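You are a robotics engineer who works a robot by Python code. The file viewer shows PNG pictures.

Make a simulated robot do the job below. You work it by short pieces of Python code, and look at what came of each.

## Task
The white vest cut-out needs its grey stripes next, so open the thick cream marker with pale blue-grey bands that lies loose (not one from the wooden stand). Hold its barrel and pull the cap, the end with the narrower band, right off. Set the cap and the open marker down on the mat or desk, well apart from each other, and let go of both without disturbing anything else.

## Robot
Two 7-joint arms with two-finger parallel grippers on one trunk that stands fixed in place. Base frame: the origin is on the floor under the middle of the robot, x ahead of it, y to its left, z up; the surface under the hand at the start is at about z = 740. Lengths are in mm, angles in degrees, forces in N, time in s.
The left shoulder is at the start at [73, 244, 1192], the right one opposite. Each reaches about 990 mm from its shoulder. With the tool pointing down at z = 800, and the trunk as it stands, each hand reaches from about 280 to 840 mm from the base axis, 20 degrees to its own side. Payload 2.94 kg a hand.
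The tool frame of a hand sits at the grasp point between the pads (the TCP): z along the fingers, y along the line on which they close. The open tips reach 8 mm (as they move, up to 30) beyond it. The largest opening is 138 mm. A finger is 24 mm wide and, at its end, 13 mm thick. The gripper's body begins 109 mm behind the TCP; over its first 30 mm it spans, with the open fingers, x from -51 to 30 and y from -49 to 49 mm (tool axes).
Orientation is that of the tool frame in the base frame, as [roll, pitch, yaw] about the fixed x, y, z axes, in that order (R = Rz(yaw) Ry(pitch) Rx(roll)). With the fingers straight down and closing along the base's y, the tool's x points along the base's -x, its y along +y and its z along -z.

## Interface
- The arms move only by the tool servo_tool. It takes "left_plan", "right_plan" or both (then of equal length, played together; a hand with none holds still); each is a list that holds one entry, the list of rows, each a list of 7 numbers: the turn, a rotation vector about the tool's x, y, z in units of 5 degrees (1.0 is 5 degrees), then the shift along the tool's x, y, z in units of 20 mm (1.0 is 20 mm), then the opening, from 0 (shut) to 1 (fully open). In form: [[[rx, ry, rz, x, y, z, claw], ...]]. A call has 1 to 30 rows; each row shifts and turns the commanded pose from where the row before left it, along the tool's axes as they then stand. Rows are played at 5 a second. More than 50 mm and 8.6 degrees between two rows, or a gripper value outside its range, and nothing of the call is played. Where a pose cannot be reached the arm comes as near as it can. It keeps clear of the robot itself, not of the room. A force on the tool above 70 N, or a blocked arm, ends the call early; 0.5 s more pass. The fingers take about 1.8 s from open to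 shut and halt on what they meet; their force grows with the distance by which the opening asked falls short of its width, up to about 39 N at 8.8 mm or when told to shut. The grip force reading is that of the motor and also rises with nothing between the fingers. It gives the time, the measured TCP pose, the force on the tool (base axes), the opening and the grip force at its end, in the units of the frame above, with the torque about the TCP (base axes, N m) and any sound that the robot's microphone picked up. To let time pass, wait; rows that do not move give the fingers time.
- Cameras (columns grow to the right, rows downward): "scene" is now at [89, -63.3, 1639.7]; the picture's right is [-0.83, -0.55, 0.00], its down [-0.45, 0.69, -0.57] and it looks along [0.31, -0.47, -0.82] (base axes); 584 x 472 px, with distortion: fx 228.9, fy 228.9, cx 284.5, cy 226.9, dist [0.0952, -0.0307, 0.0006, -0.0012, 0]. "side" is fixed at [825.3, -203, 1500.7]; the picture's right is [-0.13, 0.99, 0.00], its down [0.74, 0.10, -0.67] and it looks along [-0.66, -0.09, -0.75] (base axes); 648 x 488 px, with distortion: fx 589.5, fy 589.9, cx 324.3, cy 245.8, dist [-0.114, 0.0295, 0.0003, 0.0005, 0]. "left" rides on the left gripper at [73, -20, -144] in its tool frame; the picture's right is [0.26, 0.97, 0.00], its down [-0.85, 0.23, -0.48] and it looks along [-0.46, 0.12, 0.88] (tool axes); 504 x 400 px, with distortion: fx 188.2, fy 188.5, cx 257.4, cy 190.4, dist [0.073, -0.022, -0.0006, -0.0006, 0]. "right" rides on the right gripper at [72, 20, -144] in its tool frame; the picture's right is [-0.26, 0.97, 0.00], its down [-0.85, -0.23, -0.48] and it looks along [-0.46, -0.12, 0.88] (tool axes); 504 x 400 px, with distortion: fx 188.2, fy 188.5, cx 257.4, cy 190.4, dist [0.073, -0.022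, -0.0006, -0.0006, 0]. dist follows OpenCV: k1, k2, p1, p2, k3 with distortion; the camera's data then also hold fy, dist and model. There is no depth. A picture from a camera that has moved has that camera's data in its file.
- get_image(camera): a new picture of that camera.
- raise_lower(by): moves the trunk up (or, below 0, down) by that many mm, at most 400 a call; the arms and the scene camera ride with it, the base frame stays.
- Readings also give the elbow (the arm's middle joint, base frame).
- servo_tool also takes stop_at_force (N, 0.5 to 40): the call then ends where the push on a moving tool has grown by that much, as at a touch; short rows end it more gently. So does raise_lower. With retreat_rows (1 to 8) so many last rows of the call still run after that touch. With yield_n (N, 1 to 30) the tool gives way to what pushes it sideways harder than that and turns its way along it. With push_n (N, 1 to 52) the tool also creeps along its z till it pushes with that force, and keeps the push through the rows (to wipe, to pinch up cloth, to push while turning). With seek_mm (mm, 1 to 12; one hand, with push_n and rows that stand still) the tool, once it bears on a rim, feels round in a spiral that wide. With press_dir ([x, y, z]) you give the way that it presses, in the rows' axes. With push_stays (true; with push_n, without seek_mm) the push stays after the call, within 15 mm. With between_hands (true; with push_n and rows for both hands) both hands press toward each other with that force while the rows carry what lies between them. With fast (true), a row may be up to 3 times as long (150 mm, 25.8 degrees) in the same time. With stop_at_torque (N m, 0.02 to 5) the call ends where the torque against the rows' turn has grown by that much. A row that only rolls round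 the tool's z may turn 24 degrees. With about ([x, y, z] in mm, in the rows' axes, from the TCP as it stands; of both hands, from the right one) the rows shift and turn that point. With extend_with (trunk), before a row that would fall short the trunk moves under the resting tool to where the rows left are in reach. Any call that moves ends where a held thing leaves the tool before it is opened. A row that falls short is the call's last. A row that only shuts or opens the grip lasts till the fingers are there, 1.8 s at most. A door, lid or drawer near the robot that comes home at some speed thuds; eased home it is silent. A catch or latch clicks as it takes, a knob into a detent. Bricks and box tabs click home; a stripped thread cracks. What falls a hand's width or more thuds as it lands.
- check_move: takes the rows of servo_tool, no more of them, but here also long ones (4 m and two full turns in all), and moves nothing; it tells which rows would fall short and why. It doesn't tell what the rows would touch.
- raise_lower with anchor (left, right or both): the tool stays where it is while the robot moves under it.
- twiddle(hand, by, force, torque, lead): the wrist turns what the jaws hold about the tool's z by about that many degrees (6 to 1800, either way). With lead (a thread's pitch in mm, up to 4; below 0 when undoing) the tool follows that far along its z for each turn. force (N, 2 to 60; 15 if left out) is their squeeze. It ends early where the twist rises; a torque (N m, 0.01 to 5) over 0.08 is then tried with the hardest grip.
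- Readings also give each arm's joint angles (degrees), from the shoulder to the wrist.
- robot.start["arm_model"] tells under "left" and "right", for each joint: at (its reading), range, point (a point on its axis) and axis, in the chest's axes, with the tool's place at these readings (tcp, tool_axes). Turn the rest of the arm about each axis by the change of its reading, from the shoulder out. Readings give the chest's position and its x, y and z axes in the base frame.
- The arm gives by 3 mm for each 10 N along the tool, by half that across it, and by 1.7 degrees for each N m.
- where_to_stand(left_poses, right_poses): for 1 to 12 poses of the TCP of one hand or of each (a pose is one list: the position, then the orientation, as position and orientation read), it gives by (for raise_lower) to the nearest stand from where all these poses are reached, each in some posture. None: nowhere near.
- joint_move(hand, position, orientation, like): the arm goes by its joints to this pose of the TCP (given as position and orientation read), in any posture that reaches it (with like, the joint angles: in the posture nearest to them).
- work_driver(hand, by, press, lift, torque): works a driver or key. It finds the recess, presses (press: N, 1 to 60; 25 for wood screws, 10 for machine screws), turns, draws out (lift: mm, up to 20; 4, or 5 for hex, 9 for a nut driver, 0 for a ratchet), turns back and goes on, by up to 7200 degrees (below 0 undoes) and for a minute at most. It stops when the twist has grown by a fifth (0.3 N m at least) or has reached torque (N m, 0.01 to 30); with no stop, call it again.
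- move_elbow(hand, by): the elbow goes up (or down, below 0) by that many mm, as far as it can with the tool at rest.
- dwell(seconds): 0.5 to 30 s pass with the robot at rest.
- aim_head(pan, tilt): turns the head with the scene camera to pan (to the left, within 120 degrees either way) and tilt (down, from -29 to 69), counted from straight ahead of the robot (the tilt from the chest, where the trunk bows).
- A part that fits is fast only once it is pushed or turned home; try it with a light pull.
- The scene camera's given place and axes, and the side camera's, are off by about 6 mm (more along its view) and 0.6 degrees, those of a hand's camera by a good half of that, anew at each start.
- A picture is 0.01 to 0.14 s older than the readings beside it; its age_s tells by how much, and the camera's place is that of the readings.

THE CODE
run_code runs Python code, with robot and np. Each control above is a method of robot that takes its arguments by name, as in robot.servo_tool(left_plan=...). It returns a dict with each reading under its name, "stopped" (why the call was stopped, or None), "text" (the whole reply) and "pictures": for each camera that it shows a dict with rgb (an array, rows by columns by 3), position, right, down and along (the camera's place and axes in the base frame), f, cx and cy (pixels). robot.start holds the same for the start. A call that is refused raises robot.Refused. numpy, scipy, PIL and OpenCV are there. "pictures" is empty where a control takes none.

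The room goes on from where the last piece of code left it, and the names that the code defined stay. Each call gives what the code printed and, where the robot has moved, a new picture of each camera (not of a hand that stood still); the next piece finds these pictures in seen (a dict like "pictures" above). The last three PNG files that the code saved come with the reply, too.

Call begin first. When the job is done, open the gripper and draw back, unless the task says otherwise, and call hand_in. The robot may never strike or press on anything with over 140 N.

Request:
begin()

```text
The code runs in /workdir/runs/start0.
time_s: 0.0
left_position: [508.6, -40.6, 991.6]
left_orientation: [180.0, 0.0, -180.0]
left_force: [-0.4, -0.4, -0.7]
left_moment: [0.01, 0.01, -0.02]
left_grip_width: 138.1
left_grip_force: 0.1
left_joint angles: [77.2, 23.9, -48.5, 109.7, 82.2, -115.1, 94.6]
left_elbow: [439.9, 284.2, 1105.3]
right_position: [424.1, -499.6, 976.8]
right_orientation: [-180.0, 0.0, 180.0]
right_force: [-0.9, -0.3, 0.5]
right_moment: [-0.01, 0.01, 0.04]
right_grip_width: 138.0
right_grip_force: 0.0
right_joint angles: [14.2, 113.8, -14.1, 124.8, 107.4, -73.1, 31.6]
right_elbow: [90.0, -593.3, 1327.3]
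trunk travel left (down, up): [-350.0, 384.0]
chest position: [31.7, -0.1, 1179.0]
chest axes: [[0.9963, 0.0, -0.0854], [0.0, 1.0, 0.0004], [0.0854, -0.0004, 0.9963]]
head pan, tilt: [-56.5, 55.2]
at 0 s; pictures: scene, right, left, side
```

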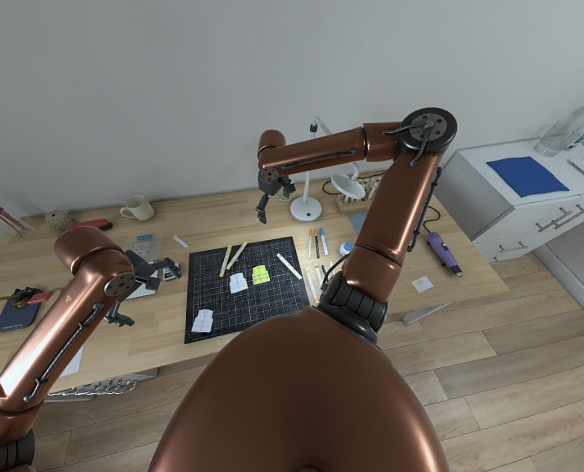

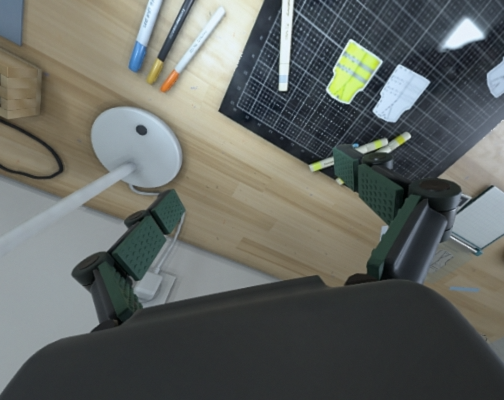

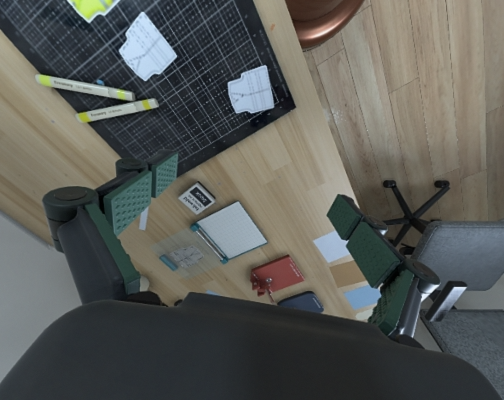

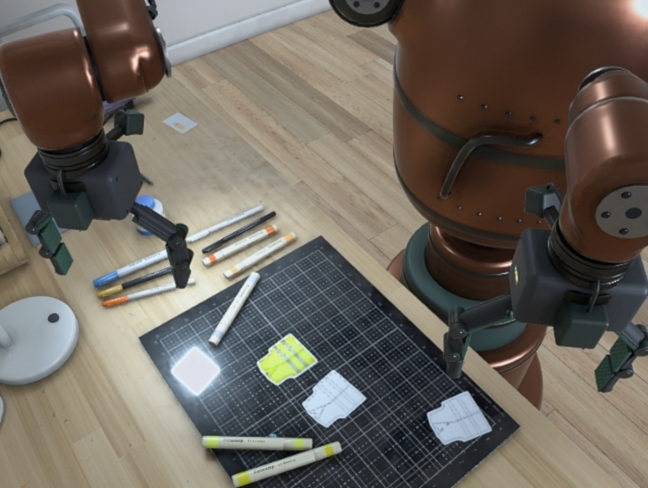

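```python
from PIL import Image
import cv2, json
print(robot.start.keys())
P=robot.start['pictures']
for k,v in P.items():
    print(k,{a:(b if a!='rgb' else b.shape) for a,b in v.items()})
print(robot.start['arm_model'])
def crop(p,box,s,name):
    im=Image.fromarray(p['rgb']).crop(box); im=im.resize((im.width*s,im.height*s),Image.BICUBIC); im.save(name)
crop(P['side'],(80,190,360,400),4,'a.png')
crop(P['right'],(200,0,440,190),4,'b.png')
crop(P['scene'],(170,190,400,360),5,'c.png')
```

```text
dict_keys(['stopped', 'text', 'time_s', 'left_position', 'left_orientation', 'left_force', 'left_moment', 'left_grip_width', 'left_grip_force', 'left_joint angles', 'left_elbow', 'right_position', 'right_orientation', 'right_force', 'right_moment', 'right_grip_width', 'right_grip_force', 'right_joint angles', 'right_elbow', 'trunk travel left (down, up)', 'chest position', 'chest axes', 'head pan, tilt', 'pictures', 'arm_model'])
scene {'position': array([  89. ,  -63.3, 1639.7]), 'right': array([-8.337e-01, -5.522e-01,  1.000e-04]), 'down': array([-0.4538,  0.6851, -0.5698]), 'along': array([ 0.3146, -0.475 , -0.8218]), 'f': 228.9, 'cx': 284.5, 'cy': 226.9, 'fy': 228.9, 'dist': array([ 0.0952, -0.0307,  0.0006, -0.0012,  0.    ]), 'model': 'radial', 'age_s': 0.023, 'rgb': (472, 584, 3)}
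right {'position': array([ 352.3, -477.7, 1120. ]), 'right': array([ 2.612e-01,  9.653e-01, -9.000e-04]), 'down': array([ 0.8499, -0.2295,  0.4743]), 'along': array([ 0.4577, -0.1247, -0.8803]), 'f': 188.2, 'cx': 257.4, 'cy': 190.4, 'fy': 188.5, 'dist': array([ 0.073 , -0.022 , -0.0006, -0.0006,  0.    ]), 'model': 'radial', 'age_s': 0.016, 'rgb': (400, 504, 3)}
left {'position': array([ 436.2,  -60.7, 1135.4]), 'right': array([-2.629e-01,  9.649e-01,  8.000e-04]), 'down': array([0.8485, 0.2307, 0.4763]), 'along': array([ 0.4592,  0.1259, -0.8793]), 'f': 188.2, 'cx': 257.4, 'cy': 190.4, 'fy': 188.5, 'dist': array([ 0.073 , -0.022 , -0.0006, -0.0006,  0.    ]), 'model': 'radial', 'age_s': 0.02, 'rgb': (400, 504, 3)}
side {'position': array([ 825.3, -203. , 1500.7]), 'right': array([-0.1329,  0.9911,  0.    ]), 'down': array([ 0.7389,  0.0991, -0.6665]), 'along': array([-0.6606, -0.0886, -0.7455]), 'f': 589.5, 'cx': 324.3, 'cy': 245.8, 'fy': 589.9, 'dist': array([-0.114 ,  0.0295,  0.0003,  0.0005,  0.    ]), 'model': 'radial', 'age_s': 0.034, 'rgb': (488, 648, 3)}
{'left': {'at': [77.16, 23.88, -48.51, 109.73, 82.24, -115.07, 94.59], 'range': [[-66.0, 170.0], [-23.0, 147.0], [-147.0, 147.0], [2.0, 144.0], [-164.0, 164.0], [-115.0, 115.0], [-172.0, 172.0]], 'point': [[19.6, 175.4, 0.0], [40.9, 244.3, 16.2], [149.7, 264.1, -3.6], [410.8, 282.0, -37.8], [430.2, 177.8, 7.1], [469.8, -39.6, 110.5], [474.5, -39.6, 55.7]], 'axis': [[0.0001, -0.9555, -0.2951], [0.222, -0.2878, 0.9316], [-0.9684, -0.1764, 0.1762], [-0.091, -0.4081, -0.9084], [0.1084, 0.9027, -0.4164], [-0.9932, 0.08, -0.0851], [-0.0854, 0.0004, 0.9964]], 'slides': [False, False, False, False, False, False, False], 'tcp': [491.7, -39.7, -145.6], 'tool_axes': [[-0.9964, 0.0, -0.0854], [0.0001, 1.0, -0.0004], [0.0854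, -0.0004, -0.9964]]}, 'right': {'at': [14.17, 113.83, -14.15, 124.82, 107.44, -73.1, 31.57], 'range': [[-66.0, 170.0], [-23.0, 147.0], [-147.0, 147.0], [2.0, 144.0], [-164.0, 164.0], [-115.0, 115.0], [-172.0, 172.0]], 'point': [[19.6, -174.5, 0.1], [24.9, -248.2, 0.8], [21.7, -351.1, 45.9], [46.0, -591.9, 151.3], [155.9, -560.7, 137.6], [386.7, -498.8, 88.7], [391.4, -498.8, 33.9]], 'axis': [[-0.0001, -0.9552, 0.2959], [-0.9695, -0.0724, -0.2341], [-0.0285, -0.9156, 0.4011], [0.001, 0.4012, 0.916], [0.8369, 0.5011, -0.2204], [0.5219, -0.8518, 0.0454], [0.0855, -0.0007, -0.9963]], 'slides': [False, False, False, False, False, False, False], 'tcp': [408.7, -499.0, -167.3], 'tool_axes': [[-0.9963, -0.0004, -0.0855], [-0.0004, 1.0, -0.0008], [0.0855, -0.0007, -0.9963]]}}
at 0 s; pictures: a.png, b.png, c.png
```

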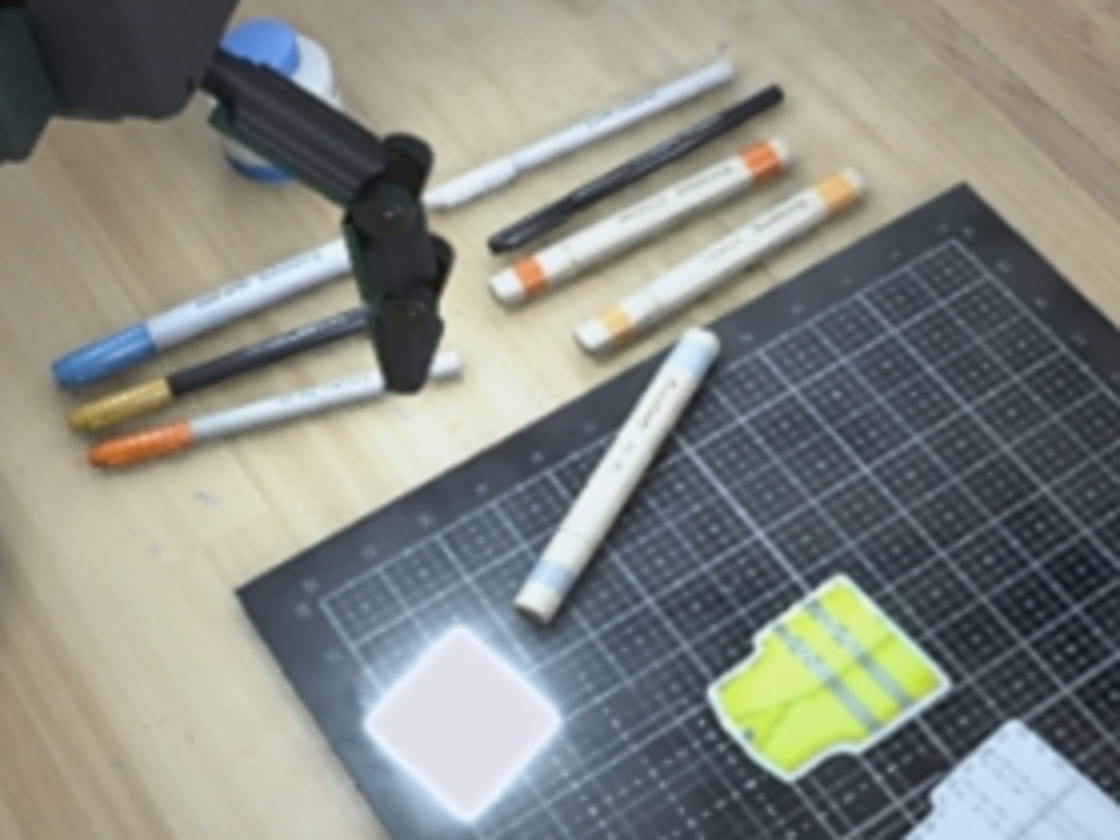

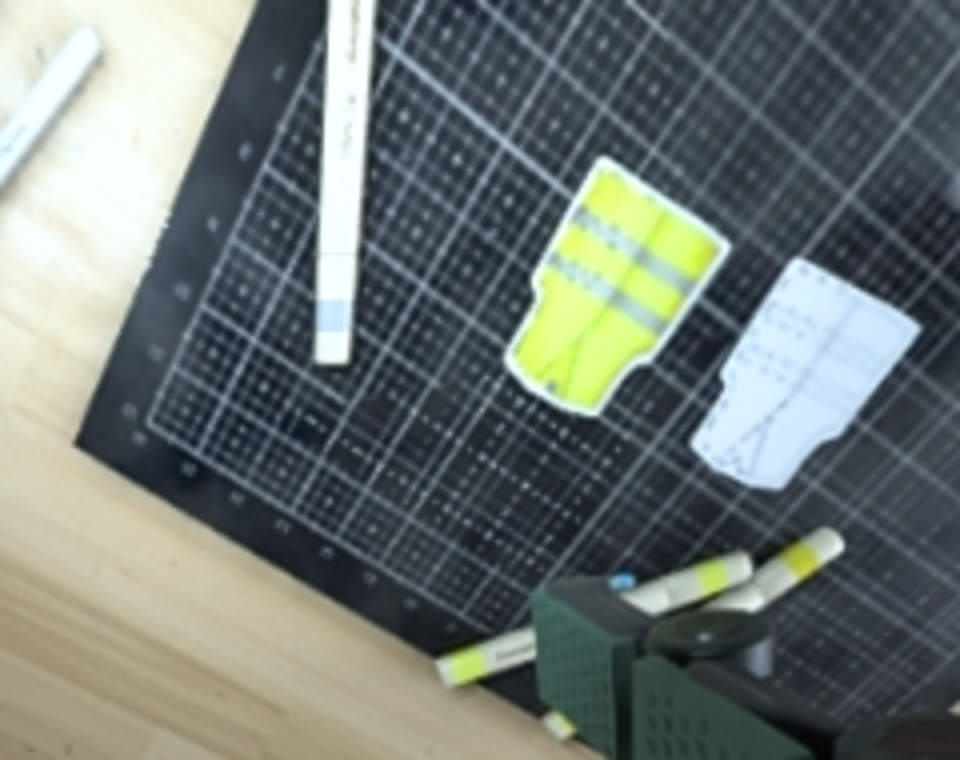

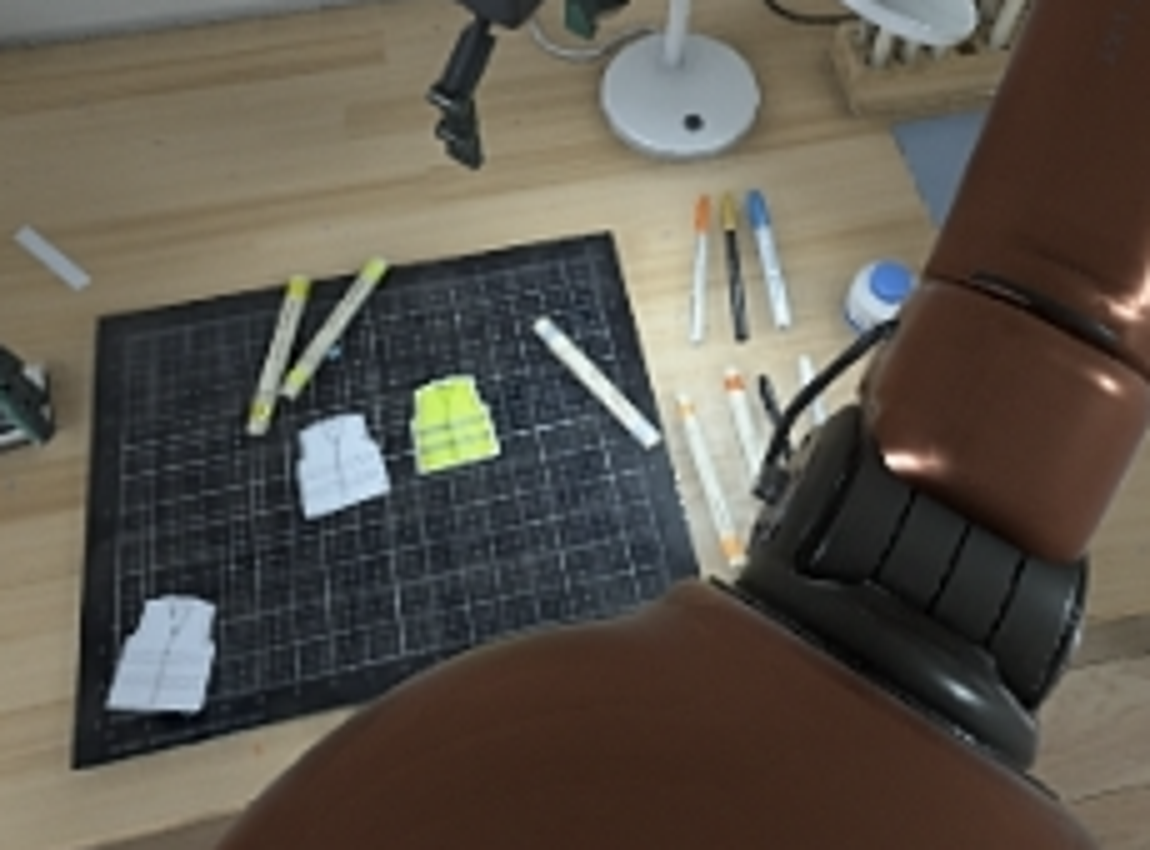

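```python
from scipy.spatial.transform import Rotation as Rot
np.set_printoptions(precision=2,suppress=True,linewidth=150)
def K(p): return np.array([[p['f'],0,p['cx']],[0,p['fy'],p['cy']],[0,0,1.]])
def ray(p,u,v):
    x=cv2.undistortPointsIter(np.array([[[u,v]]],float),K(p),np.array(p['dist'],float),None,None,(3,100,1e-9))[0,0]
    d=x[0]*p['right']+x[1]*p['down']+p['along']; return np.array(p['position'],float),d/np.linalg.norm(d)
def onz(p,u,v,z):
    o,d=ray(p,u,v); return o+d*(z-o[2])/d[2]
def proj(p,X):
    X=np.atleast_2d(X)-p['position']; c=np.stack([X@p['right'],X@p['down'],X@p['along']],1)
    return cv2.projectPoints(c,np.zeros(3),np.zeros(3),K(p),np.array(p['dist'],float))[0][:,0]
def tri(*obs):
    A=np.zeros((3,3));b=np.zeros(3);R=[]
    for p,u,v in obs:
        o,d=ray(p,u,v);M=np.eye(3)-np.outer(d,d);A+=M;b+=M@o;R.append((o,M))
    X=np.linalg.solve(A,b);return X,[float(np.linalg.norm(M@(X-o))) for o,M in R]
def cc(box,s,x,y): return box[0]+(x+.5)/s-.5, box[1]+(y+.5)/s-.5
sa=lambda x,y:(P['side'],*cc((80,190),4,x,y))
rb=lambda x,y:(P['right'],*cc((200,0),4,x,y))
sc=lambda x,y:(P['scene'],*cc((170,190),5,x,y))
print('cap end',tri(sa(535,608),rb(332,362),sc(541,322)))
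print('barrel end',tri(sa(703,337),sc(655,442)))
print('mat corner',tri(sa(238,592),rb(76,442),sc(611,232)))
for n,o in dict(cap=sa(535,608),cap2=rb(332,362),cap3=sc(541,322),seam=sa(573,537),seam2=rb(338,254),end=sa(703,337),end2=sc(655,442),or1=sa(585,340),or1b=sa(857,183),or2=sa(497,292), pen=sa(458,365),lampb=(P['side'],40,340),yv=sa(830,680)).items(): print(n,onz(*o,750))
for u,v in [(140,338),(322,237),(521,427),(208,443),(311,444),(236,481),(340,448),(335,398),(460,420)]: print((u,v),onz(P['side'],u,v,743))
```

```text
cap end (array([ 371.44, -436.68,  750.51]), [5.102070944579281, 3.2947949672024786, 4.749059102161325])
barrel end (array([ 235.06, -399.3 ,  749.85]), [3.055962350978341, 3.055962350978418])
mat corner (array([ 373.46, -555.91,  738.8 ]), [4.472987333326736, 4.16283425744301, 4.493151784275242])
cap [ 373.29 -431.63  750.  ]
cap2 [ 368.33 -437.67  750.  ]
cap3 [ 374.49 -441.43  750.  ]
seam [ 339.99 -425.18  750.  ]
seam2 [ 332.53 -428.23  750.  ]
end [ 236.35 -396.15  750.  ]
end2 [ 234.83 -402.49  750.  ]
or1 [ 244.46 -444.01  750.  ]
or1b [ 143.06 -347.8   750.  ]
or2 [ 224.29 -487.01  750.  ]
pen [ 264.33 -492.54  750.  ]
lampb [ 410.02 -698.94  750.  ]
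yv [ 388.5  -316.46  750.  ]
(140, 338) [ 379.   -547.73  743.  ]
(322, 237) [ 133.99 -299.77  743.  ]
(521, 427) [449.37  19.8  743.  ]
(208, 443) [ 527.05 -400.9   743.  ]
(311, 444) [ 508.8  -263.46  743.  ]
(236, 481) [ 572.25 -351.98  743.  ]
(340, 448) [ 509.22 -224.32  743.  ]
(335, 398) [ 436.88 -239.91  743.  ]
(460, 420) [448.55 -64.53 743.  ]
at 0 s; pictures: none, as the robot has not moved
```

```python
crop(P['scene'],(230,90,480,290),4,'a.png')
crop(P['right'],(0,0,504,400),2,'b.png')
crop(P['side'],(0,0,648,488),2,'c.png')
```

```text
at 0 s; pictures: a.png, b.png, c.png
```

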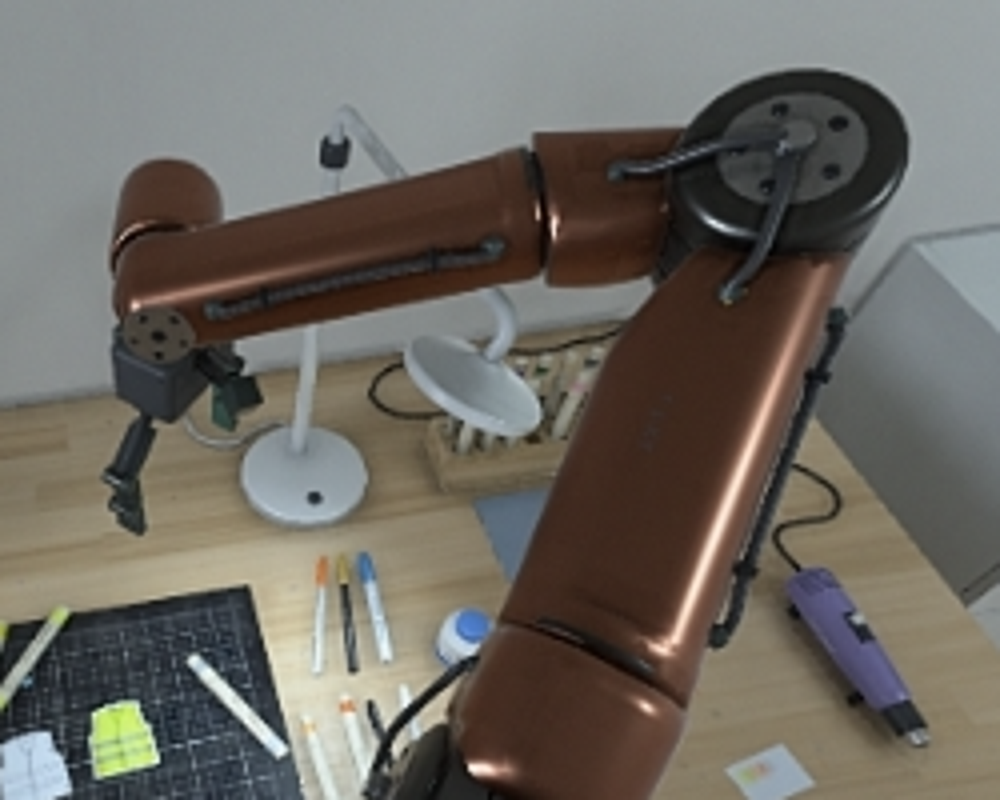

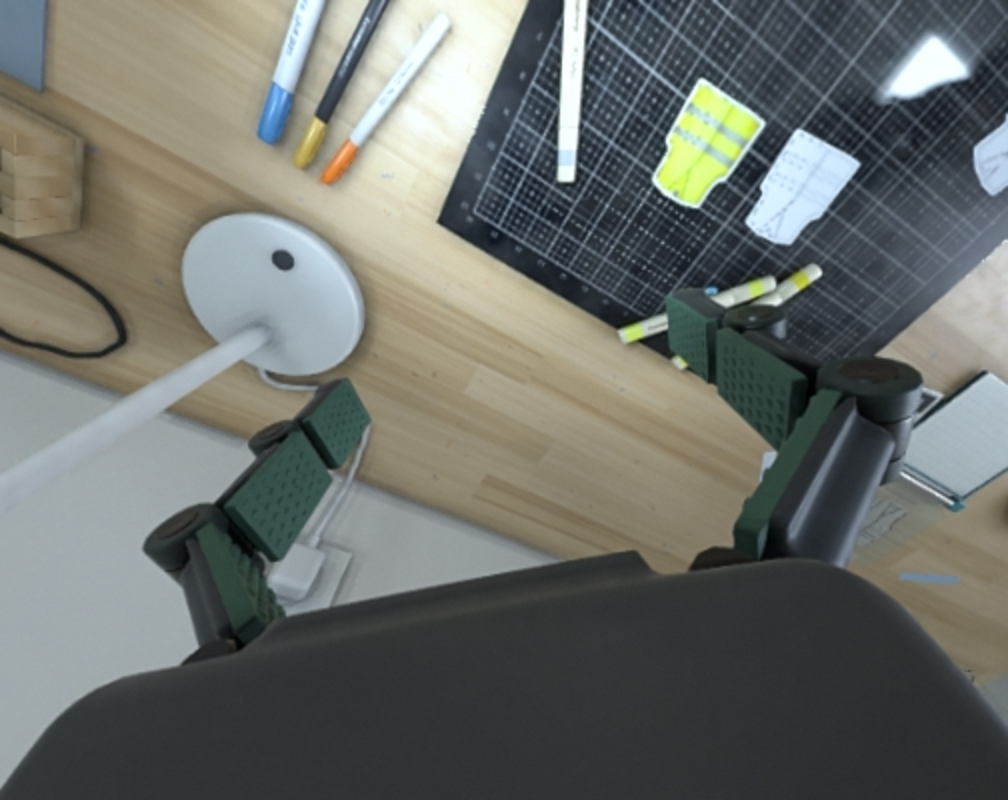

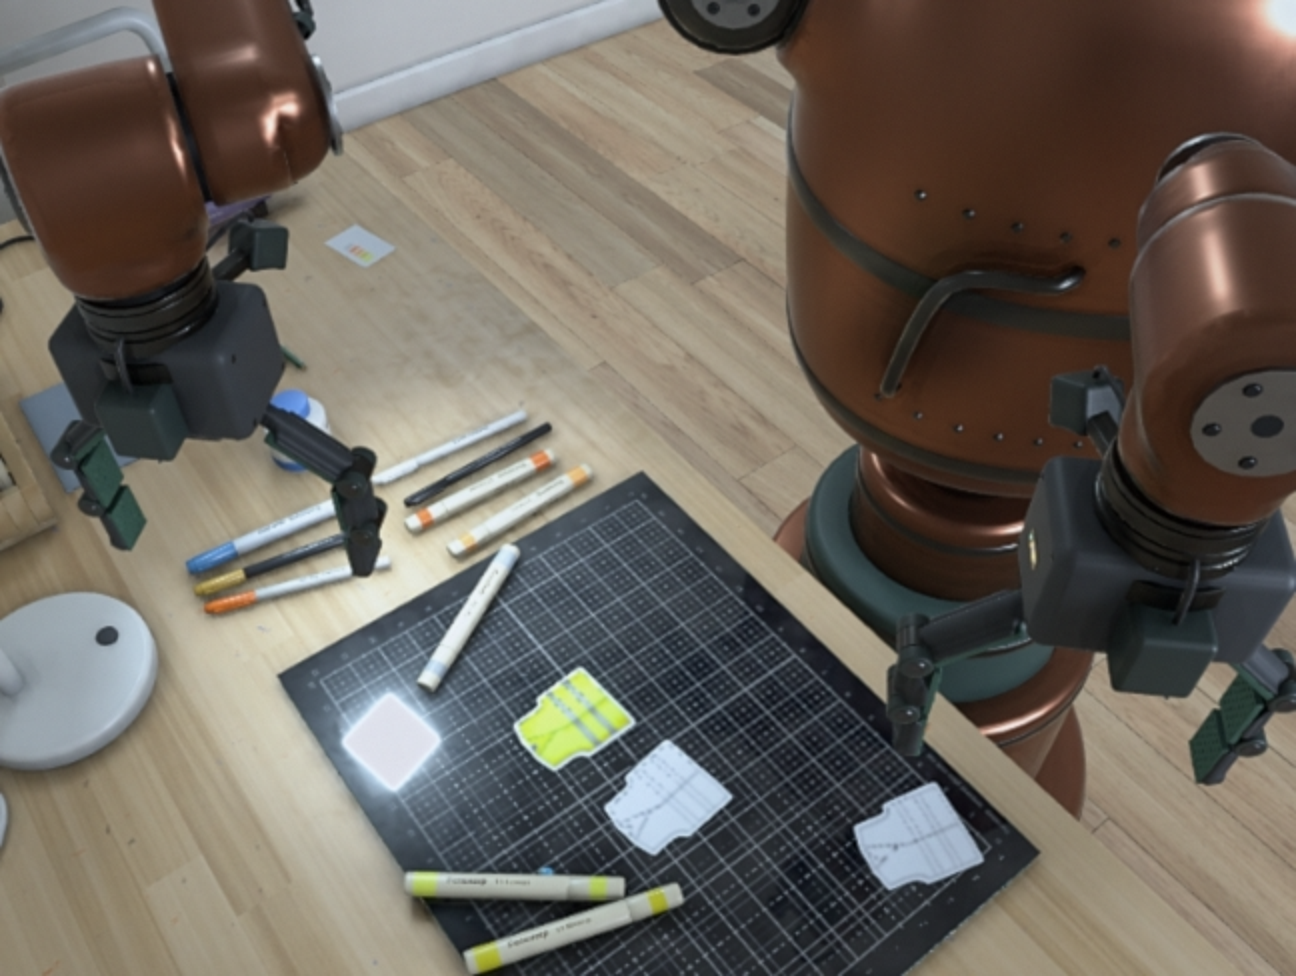

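```python
s4=lambda x,y:(P['scene'],*cc((230,90),4,x,y))
print('neck bend',tri(s4(497,298),(P['side'],69,9)))
print('lamp base',tri(s4(298,447),(P['right'],132,168),(P['side'],5,340)))
for z in (950,1000,1050,1100,1150): print(z,onz(*s4(470,385),z),onz(*s4(408,352),z),onz(*s4(535,425),z), proj(P['side'],onz(*s4(470,385),z)))
def Rof(o): return Rot.from_euler('xyz',o,degrees=True).as_matrix()
def eul(R): return Rot.from_matrix(R).as_euler('xyz',degrees=True)
def Rh(az,tilt):
    # tool x at azimuth az, body leaning toward tool x by tilt
    a=np.radians(az);t=np.radians(tilt);h=np.array([np.cos(a),np.sin(a),0]);up=np.array([0,0,1.])
    z=-(np.cos(t)*up+np.sin(t)*h);x=np.cos(t)*h-np.sin(t)*up
    return np.stack([x,np.cross(z,x),z],1)
S=robot.start
def pose(h): return np.array(S[h+'_position'],float),Rof(S[h+'_orientation'])
def rows(p0,R0,p1,R1,g,step=25,ast=5,n=None):
    rv=Rot.from_matrix(R0.T@R1).as_rotvec(); d=np.array(p1,float)-p0
    if n is None: n=int(max(1,np.ceil(np.linalg.norm(d)/step),np.ceil(np.degrees(np.linalg.norm(rv))/ast)))
    out=[];R=R0.copy();dR=Rot.from_rotvec(rv/n).as_matrix()
    for i in range(n):
        out.append([*(np.degrees(rv/n)/5),*(R.T@d/n/20),g]);R=R@dR
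    return [[float(x) for x in r] for r in out]
p,R=pose('right')
pl=rows(p,R,[265,-408,850],Rh(165,20),0.4,n=8)+rows(np.array([265,-408,850.]),Rh(165,20),[265,-408,750],Rh(165,20),0.4,n=3)+rows(np.array([265,-408,750.]),Rh(165,20),[265,-408,850],Rh(165,20),0.4,n=3)+rows(np.array([265,-408,850.]),Rh(165,20),[370,-250,850],Rh(250,20),0.4,n=12)
print(robot.check_move(right_plan=[pl])['text'])
p,R=pose('left')
pl=rows(p,R,[405,-155,950],Rh(70,20),0.4,n=16)+rows(np.array([405,-155,950.]),Rh(70,20),[405,-155,750],Rh(70,20),0.4,n=6)
print(robot.check_move(left_plan=[pl])['text'])
```

```text
neck bend (array([ 212.29, -598.38, 1193.99]), [10.178137911987536, 10.1781379119873])
lamp base (array([ 425.54, -748.86,  766.52]), [3.0211030499159786, 2.4226216607783444, 4.869689039160922])
950 [ 250.82 -777.96  950.  ] [ 326.58 -786.86  950.  ] [ 173.43 -762.05  950.  ] [[ -8.32 168.67]]
1000 [ 239.09 -726.15 1000.  ] [ 309.36 -734.41 1000.  ] [ 167.31 -711.4  1000.  ] [[ 13.89 139.17]]
1050 [ 227.36 -674.34 1050.  ] [ 292.14 -681.95 1050.  ] [ 161.19 -660.74 1050.  ] [[ 38.48 107.01]]
1100 [ 215.63 -622.53 1100.  ] [ 274.91 -629.5  1100.  ] [ 155.07 -610.08 1100.  ] [[65.76 71.91]]
1150 [ 203.89 -570.73 1150.  ] [ 257.69 -577.04 1150.  ] [ 148.95 -559.43 1150.  ] [[96.09 33.62]]
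right hand would fall short: row 4, 5, 6, 7, 8, 13 (row 4: joint 2, 4 at its end (1 is at the shoulder); short by 24.0 mm and 3.0 degrees; another posture of the arm reaches the last pose; with extend_with the robot looks for a place from which the rows are in reach)
every row is in reach
at 0 s; pictures: scene, side
```

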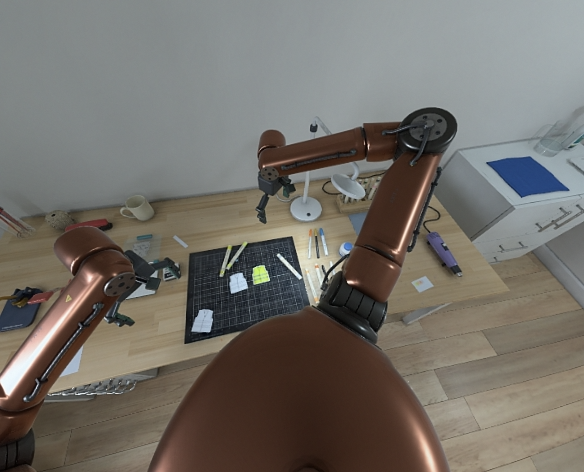

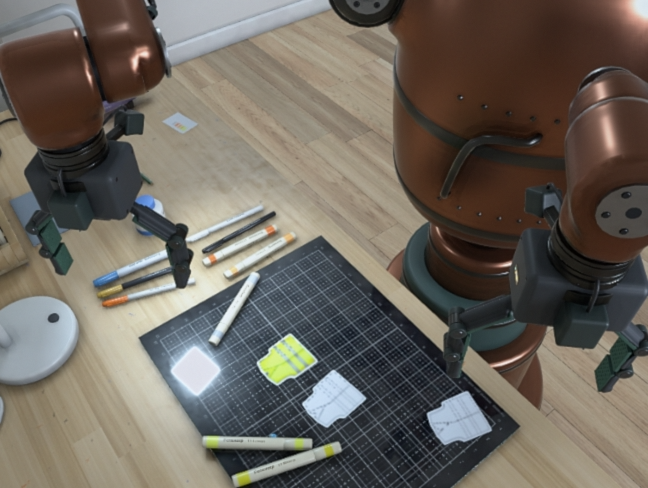

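```python
AM=robot.start['arm_model']
def fk(h,q,st=None):
    st=st or S
    m=AM[h];T=np.eye(4);pts=[]
    for i in range(7):
        a=np.array(m['axis'][i]);a/=np.linalg.norm(a);pt=np.array(m['point'][i])
        pts.append((T@np.r_[pt,1])[:3])
        Ri=Rot.from_rotvec(a*np.radians(q[i]-m['at'][i])).as_matrix();Ti=np.eye(4);Ti[:3,:3]=Ri;Ti[:3,3]=pt-Ri@pt;T=T@Ti
    pts.append((T@np.r_[m['tcp'],1])[:3]);R=T[:3,:3]@np.array(m['tool_axes']).T
    C=np.array(st['chest axes']).T;c=np.array(st['chest position'])
    return np.array(pts)@C.T+c,C@R
print(fk('right',S['right_joint angles']))
def show(r):
    global S
    S={**S,**r}
    print('stopped:',r.get('stopped'),'t',r.get('time_s'))
    for h in('left','right'):
        if h+'_position' in r: print(h,r[h+'_position'],r[h+'_orientation'],'F',r.get(h+'_force'),'M',r.get(h+'_moment'),'w',r.get(h+'_grip_width'),'gf',r.get(h+'_grip_force'),'\n   q',r.get(h+'_joint angles'),'elb',r.get(h+'_elbow'))
r=robot.raise_lower(by=200);print(r['text']);show(r)
```

```text
(array([[  51.24, -174.6 , 1177.36],
       [  56.59, -248.3 , 1177.57],
       [  57.25, -351.24, 1222.68],
       [  90.48, -592.12, 1325.44],
       [ 198.82, -560.87, 1302.58],
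       [ 424.68, -498.85, 1234.57],
       [ 424.78, -498.83, 1179.57],
       [ 425.19, -498.97,  977.64]]), array([[-1., -0.,  0.],
       [-0.,  1., -0.],
       [-0., -0., -1.]]))
time_s: 3.2
left_position: [508.9, -40.6, 1191.9]
left_orientation: [179.9, -0.1, -180.0]
left_force: [0.0, 0.1, 0.2]
left_moment: [-0.02, -0.02, -0.02]
left_grip_width: 138.1
left_grip_force: 0.0
left_joint angles: [75.4, 23.5, -50.9, 104.4, 82.1, -112.1, 90.1]
left_elbow: [410.2, 282.7, 1320.5]
right_position: [423.9, -499.8, 1175.3]
right_orientation: [-180.0, -0.1, 180.0]
right_force: [0.6, 0.4, -0.5]
right_moment: [-0.02, -0.01, 0.0]
right_grip_width: 138.0
right_grip_force: 0.0
right_joint angles: [21.1, 98.4, -16.6, 121.2, 99.4, -88.2, 34.5]
right_elbow: [86.3, -614.3, 1439.4]
trunk travel left (down, up): [-550.0, 184.0]
chest position: [3.9, -0.9, 1377.9]
chest axes: [[1.0, 0.0, -0.0099], [0.0, 1.0, 0.0004], [0.0099, -0.0004, 1.0]]
head pan, tilt: [-56.5, 55.2]
stopped: None t 3.2
left [508.9, -40.6, 1191.9] [179.9, -0.1, -180.0] F [0.0, 0.1, 0.2] M [-0.02, -0.02, -0.02] w 138.1 gf 0.0 
   q [75.4, 23.5, -50.9, 104.4, 82.1, -112.1, 90.1] elb [410.2, 282.7, 1320.5]
right [423.9, -499.8, 1175.3] [-180.0, -0.1, 180.0] F [0.6, 0.4, -0.5] M [-0.02, -0.01, 0.0] w 138.0 gf 0.0 
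   q [21.1, 98.4, -16.6, 121.2, 99.4, -88.2, 34.5] elb [86.3, -614.3, 1439.4]
at 3 s; pictures: scene, right, left, side
```

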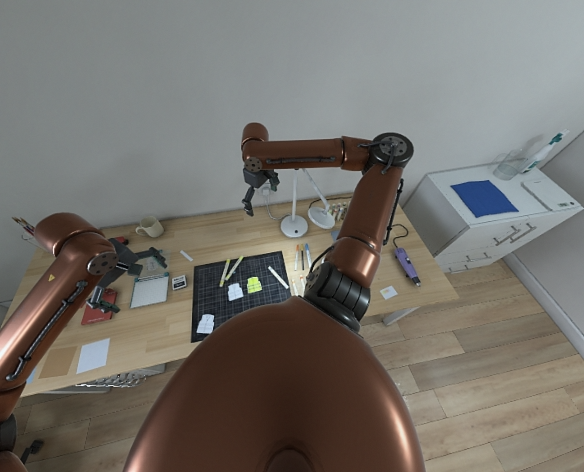

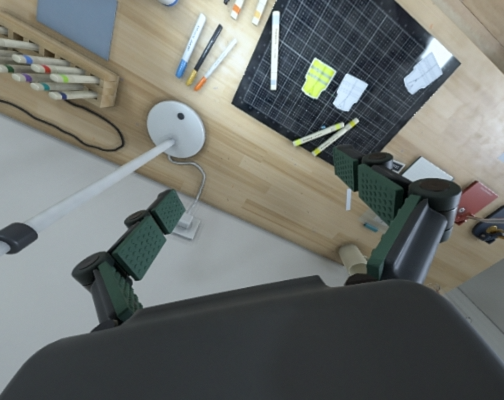

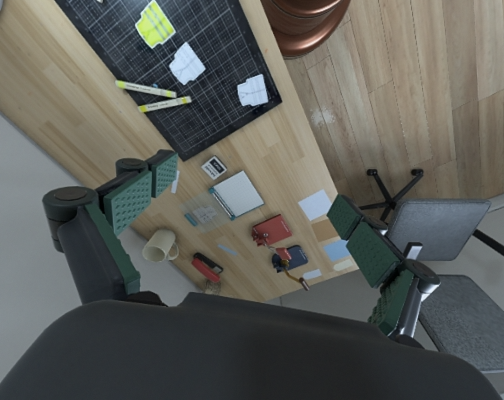

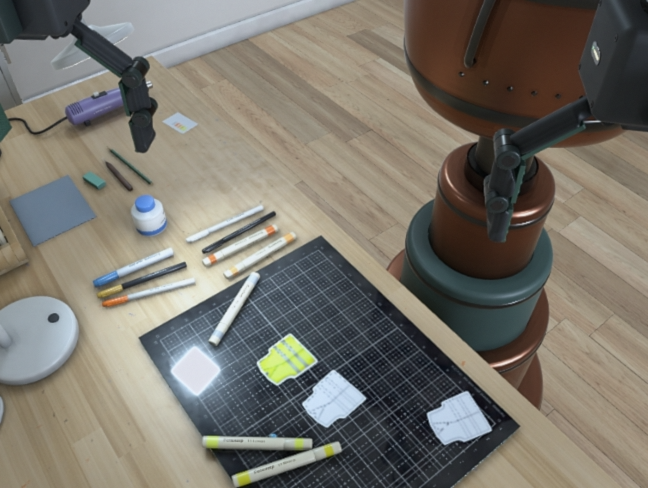

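```python
P1=dict(seen)
print({k:(v['position'],v['along']) for k,v in seen.items()})
crop(P1['side'],(0,0,200,150),5,'a.png')
crop(P1['scene'],(260,150,380,270),8,'b.png')
```

```text
{'scene': (array([  29.6,  -63.4, 1839.2]), array([ 0.31, -0.47, -0.82])), 'right': (array([ 350.8, -479.2, 1319.9]), array([ 0.46, -0.12, -0.88])), 'left': (array([ 436.4,  -59.9, 1337. ]), array([ 0.46,  0.13, -0.88])), 'side': (array([ 825.3, -203. , 1500.7]), array([-0.66, -0.09, -0.75]))}
at 3 s; pictures: a.png, b.png
```

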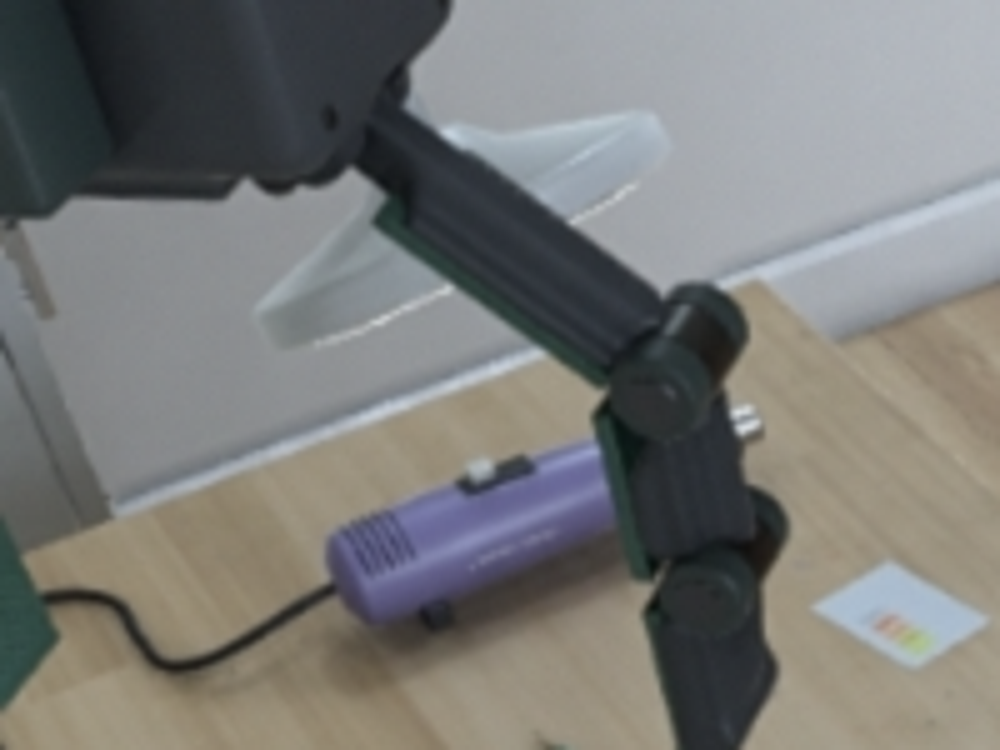

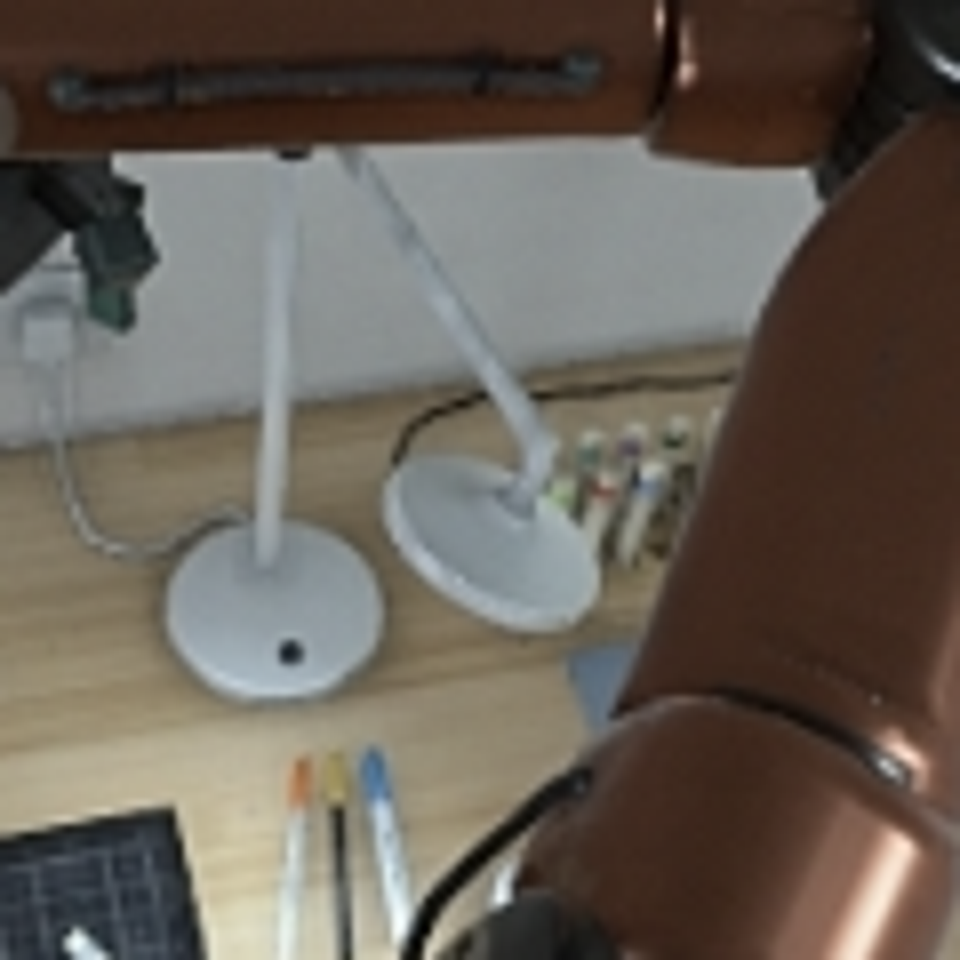

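```python
lamp,res=tri((P1['side'],*cc((0,0),5,465,232)),(P1['scene'],*cc((260,150),8,492,545)),s4(472,385));print(lamp,res)
print(tri((P1['side'],*cc((0,0),5,665,140)),(P1['scene'],*cc((260,150),8,480,600)),s4(455,410)))
from scipy.optimize import least_squares
def segd(a,b,p):
    t=np.clip((p-a)@(b-a)/((b-a)@(b-a)),0,1);return np.linalg.norm(a+t*(b-a)-p)
def clear(q,st=None):
    pts,_=fk('right',q,st);return min(segd(pts[i],pts[i+1],lamp) for i in range(2,7))
def iks(h,p,R,st=None,N=40):
    rg=np.array(AM[h]['range']);out=[];rng=np.random.default_rng(0)
    for k in range(N):
        q0=np.clip(np.array(S[h+'_joint angles'])+rng.normal(0,35,7),rg[:,0]+1,rg[:,1]-1)
        def f(q):
            pts,Rr=fk(h,q,st);return np.r_[pts[-1]-p,300*Rot.from_matrix(Rr.T@R).as_rotvec()]
        s=least_squares(f,q0,bounds=(rg[:,0],rg[:,1]),max_nfev=40)
        if s.cost<1: out.append(s.x)
    return out
for tilt in (0,15):
    print('tilt',tilt)
    for q in sorted(iks('right',np.array([265,-408,750.]),Rh(165,tilt),N=14),key=lambda q:q[1]): print(q.round(),fk('right',q)[0][3].round(),round(clear(q)))
```

```text
[ 205.46 -582.14 1135.93] [3.649814262818324, 0.8998704712742188, 2.759695514915341]
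(array([ 194.23, -530.52, 1158.53]), [6.559859796635761, 6.750562839603169, 6.015771399413155])
tilt 0
[-11.  58. -39. 116.  35. -67.  58.] [ -16. -557. 1166.] 148
[-10.  60. -41. 116.  35. -66.  60.] [ -11. -562. 1172.] 143
[ -5.  65. -49. 116.  36. -61.  65.] [  15. -578. 1195.] 124
[  5.  71. -65. 117.  36. -54.  75.] [  60. -594. 1232.] 94
[  8.  72. -69. 117.  35. -52.  77.] [  70. -596. 1239.] 88
[ 30.  76. -99. 116.  30. -42.  93.] [ 141. -595. 1283.] 63
tilt 15
[-21.  56. -39. 117.  11. -56.  67.] [ -72. -545. 1164.] 197
[-15.  63. -49. 117.   9. -53.  77.] [ -37. -570. 1190.] 176
[ -9.  67. -58. 117.   7. -51.  85.] [  -7. -584. 1210.] 157
[ -6.  69. -62. 117.   6. -50.  89.] [   8. -589. 1219.] 148
[ -6.  69. -63. 117.   6. -50.  89.] [  10. -590. 1220.] 147
[  1.  72. -72. 117.   4. -48.  97.] [  37. -597. 1235.] 130
[  3.  73. -74. 116.   3. -47.  98.] [  44. -598. 1238.] 126
[  8.  74. -82. 116.   1. -46. 104.] [  64. -600. 1248.] 114
[ 10.  74. -84. 116.   1. -46. 105.] [  70. -600. 1251.] 110
[ 12.  75. -87. 116.   0. -46. 107.] [  77. -600. 1254.] 106
at 3 s; pictures: none, as the robot has not moved
```

```python
r=robot.raise_lower(by=170);show(r);print(r['chest position'],r['trunk travel left (down, up)'])
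LP=[lamp,np.array([212,-598,1194.]),np.array([194,-530,1158.])]
def clear(q,st=None):
    pts,_=fk('right',q,st);return [round(min(segd(pts[i],pts[i+1],l) for i in range(2,7))) for l in LP]
print(clear(S['right_joint angles']))
for tilt in (20,):
  for z in (750,850):
    print('tilt',tilt,z)
    for q in sorted(iks('right',np.array([265,-408,z]),Rh(165,tilt),N=10),key=lambda q:q[1]): print(q.round(),fk('right',q)[0][3].round(),clear(q))
p,R=pose('right')
a=np.array([400,-380,1150.]);b=np.array([320,-390,950.]);c=np.array([265,-408,750.])
pl=rows(p,R,a,Rh(170,0),0.4,n=8)+rows(a,Rh(170,0),b,Rh(165,20),0.4,n=8)+rows(b,Rh(165,20),c,Rh(165,20),0.4,n=8)
print(robot.check_move(right_plan=[pl])['text'])
```

```text
stopped: None t 6.0
left [510.0, -40.2, 1361.3] [179.9, -0.1, -180.0] F [-0.2, 0.4, -0.4] M [0.02, 0.01, -0.02] w 138.1 gf 0.1 
   q [74.8, 23.0, -50.7, 103.5, 81.7, -112.3, 89.4] elb [407.5, 280.1, 1493.3]
right [424.3, -499.9, 1346.3] [-180.0, 0.0, 180.0] F [0.5, -0.4, -0.5] M [0.01, -0.01, -0.01] w 138.0 gf 0.1 
   q [22.1, 97.1, -17.2, 120.6, 98.8, -89.5, 34.6] elb [83.1, -612.7, 1600.2]
[-1.4, -0.8, 1547.8] [-720.0, 14.0]
[314, 278, 298]
tilt 20 750
[-18.  31. -35.  79.  -3. -34.  58.] [ -77. -425. 1229.] [231, 273, 197]
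[-12.  40. -50.  78.  -8. -32.  78.] [ -43. -471. 1250.] [210, 246, 175]
[-10.  42. -54.  78.  -9. -32.  84.] [ -30. -482. 1257.] [202, 236, 167]
tilt 20 850
[-16.  53. -50. 102.  -3. -44.  80.] [ -54. -532. 1311.] [182, 204, 134]
[ -9.  58. -61. 101.  -6. -43.  91.] [ -18. -553. 1330.] [171, 187, 121]
[  30.   65. -116.   99.  -18.  -42.  139.] [ 153. -566. 1392.] [133, 116, 77]
[  7.  65. -84. 101. -11. -42. 113.] [  56. -574. 1362.] [148, 150, 97]
[ 14.  66. -94. 100. -14. -42. 121.] [  88. -575. 1373.] [141, 136, 88]
every row is in reach
at 6 s; pictures: scene, right, left, side
```

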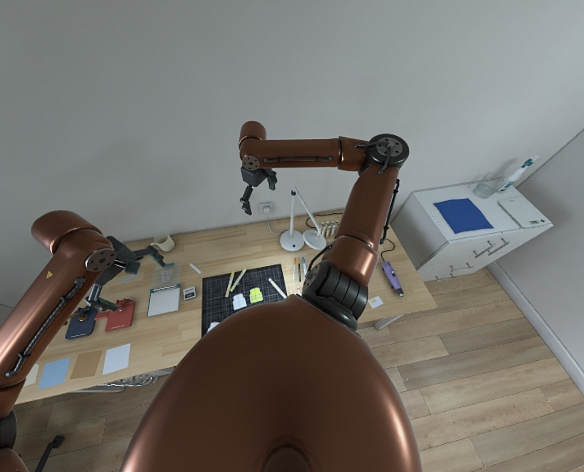

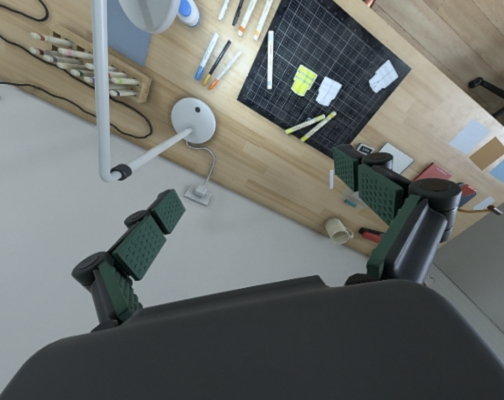

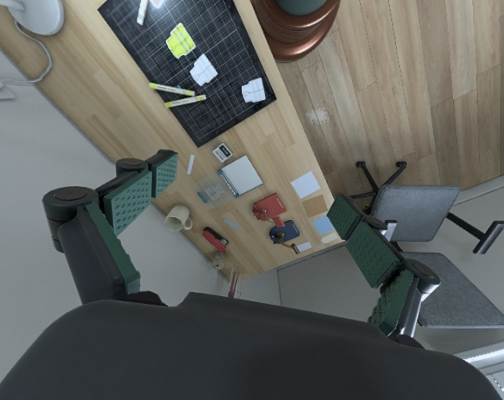

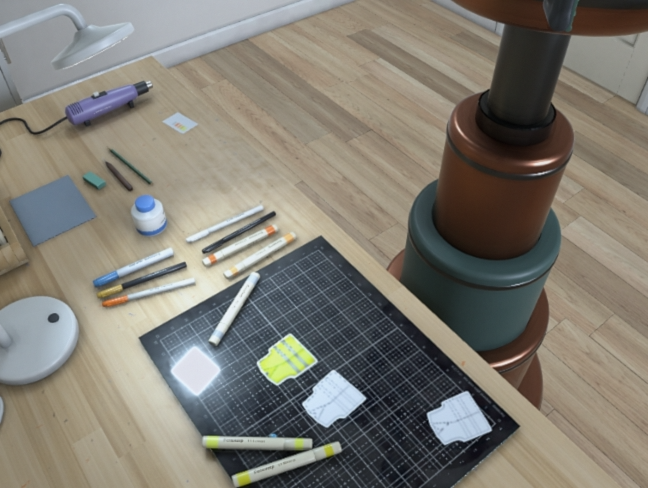

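```python
def mv(h,p1,R1,g,step=25,ast=5,n=None,hold=0,**kw):
    p,R=pose(h);pl=rows(p,R,p1,R1,g,step,ast,n)+[[0,0,0,0,0,0,g]]*hold
    r=robot.servo_tool(**{h+'_plan':[pl]},**kw);show(r)
    if h=='right': print('lamp clear',clear(S['right_joint angles']))
    return r
r=mv('right',[390,-330,1080],Rh(165,10),0.35)
```

```text
stopped: None t 9.1
left [508.8, -40.4, 1361.7] [180.0, 0.0, -180.0] F [0.3, 0.7, -1.0] M [0.02, 0.01, -0.02] w 138.1 gf 0.0 
   q [74.9, 23.0, -50.7, 103.5, 81.8, -112.3, 89.4] elb [407.5, 280.1, 1493.3]
right [390.7, -331.3, 1081.2] [-180.0, 10.0, 164.8] F [-0.4, -0.5, 0.1] M [0.01, -0.06, -0.02] w 48.5 gf 0.1 
   q [11.4, 64.0, -45.4, 132.1, 39.6, -82.8, 76.4] elb [102.0, -571.1, 1375.5]
lamp clear [229, 188, 191]
at 9 s; pictures: scene, right, side
```

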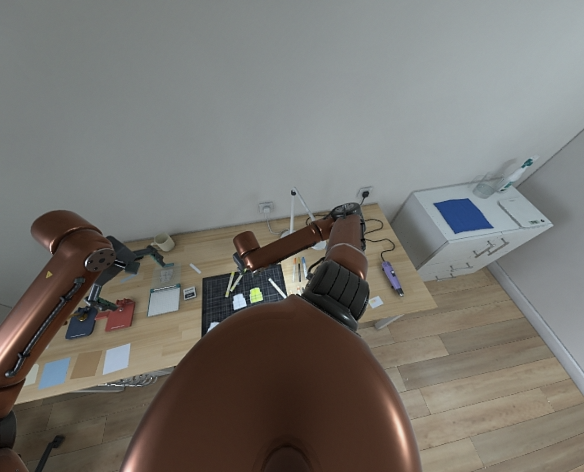

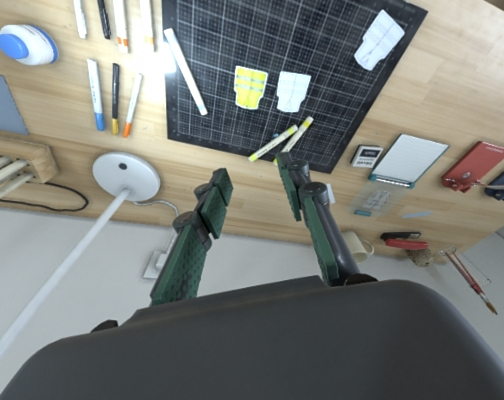

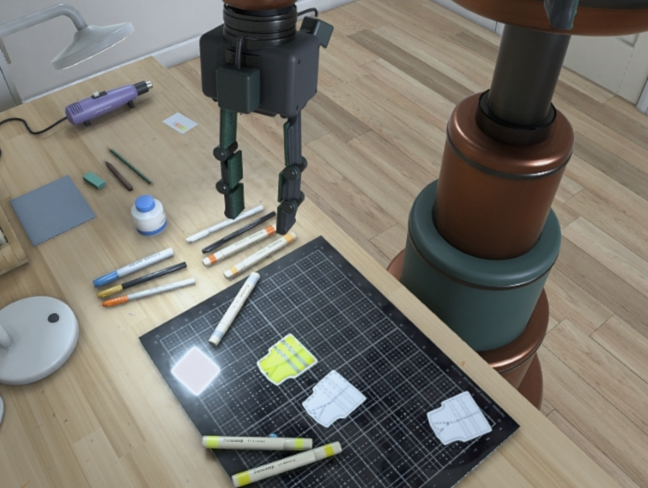

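```python
r=mv('right',[320,-310,930],Rh(165,20),0.35)
r=robot.move_elbow(hand='right',by=-60);show(r);print(clear(S['right_joint angles']))
```

```text
stopped: None t 11.1
left [509.0, -40.5, 1361.6] [180.0, 0.0, -180.0] F [0.2, 0.5, 0.1] M [-0.02, 0.0, -0.03] w 138.1 gf 0.0 
   q [74.7, 23.0, -50.8, 103.5, 81.6, -112.2, 89.3] elb [412.0, 279.6, 1491.9]
right [316.3, -310.5, 928.8] [180.0, 19.9, 165.4] F [-0.6, -0.1, 0.7] M [0.01, -0.02, 0.0] w 48.5 gf 0.1 
   q [-5.3, 52.1, -57.4, 117.3, 0.8, -65.4, 82.5] elb [7.5, -522.7, 1297.0]
lamp clear [212, 211, 160]
stopped: None t 12.4
left [509.6, -40.6, 1362.0] [180.0, 0.0, -180.0] F [-0.1, -0.3, -0.8] M [-0.03, -0.01, -0.02] w 138.1 gf 0.1 
   q [74.8, 23.0, -50.8, 103.5, 81.7, -112.2, 89.3] elb [412.0, 279.6, 1491.9]
right [316.4, -307.4, 930.4] [179.9, 19.8, 165.4] F [0.1, 0.1, 0.1] M [0.02, -0.01, 0.02] w 48.5 gf 0.1 
   q [-18.6, 34.4, -35.8, 116.4, -0.9, -69.0, 57.3] elb [-76.7, -444.3, 1240.9]
[264, 277, 209]
at 12 s; pictures: scene, right, side
```

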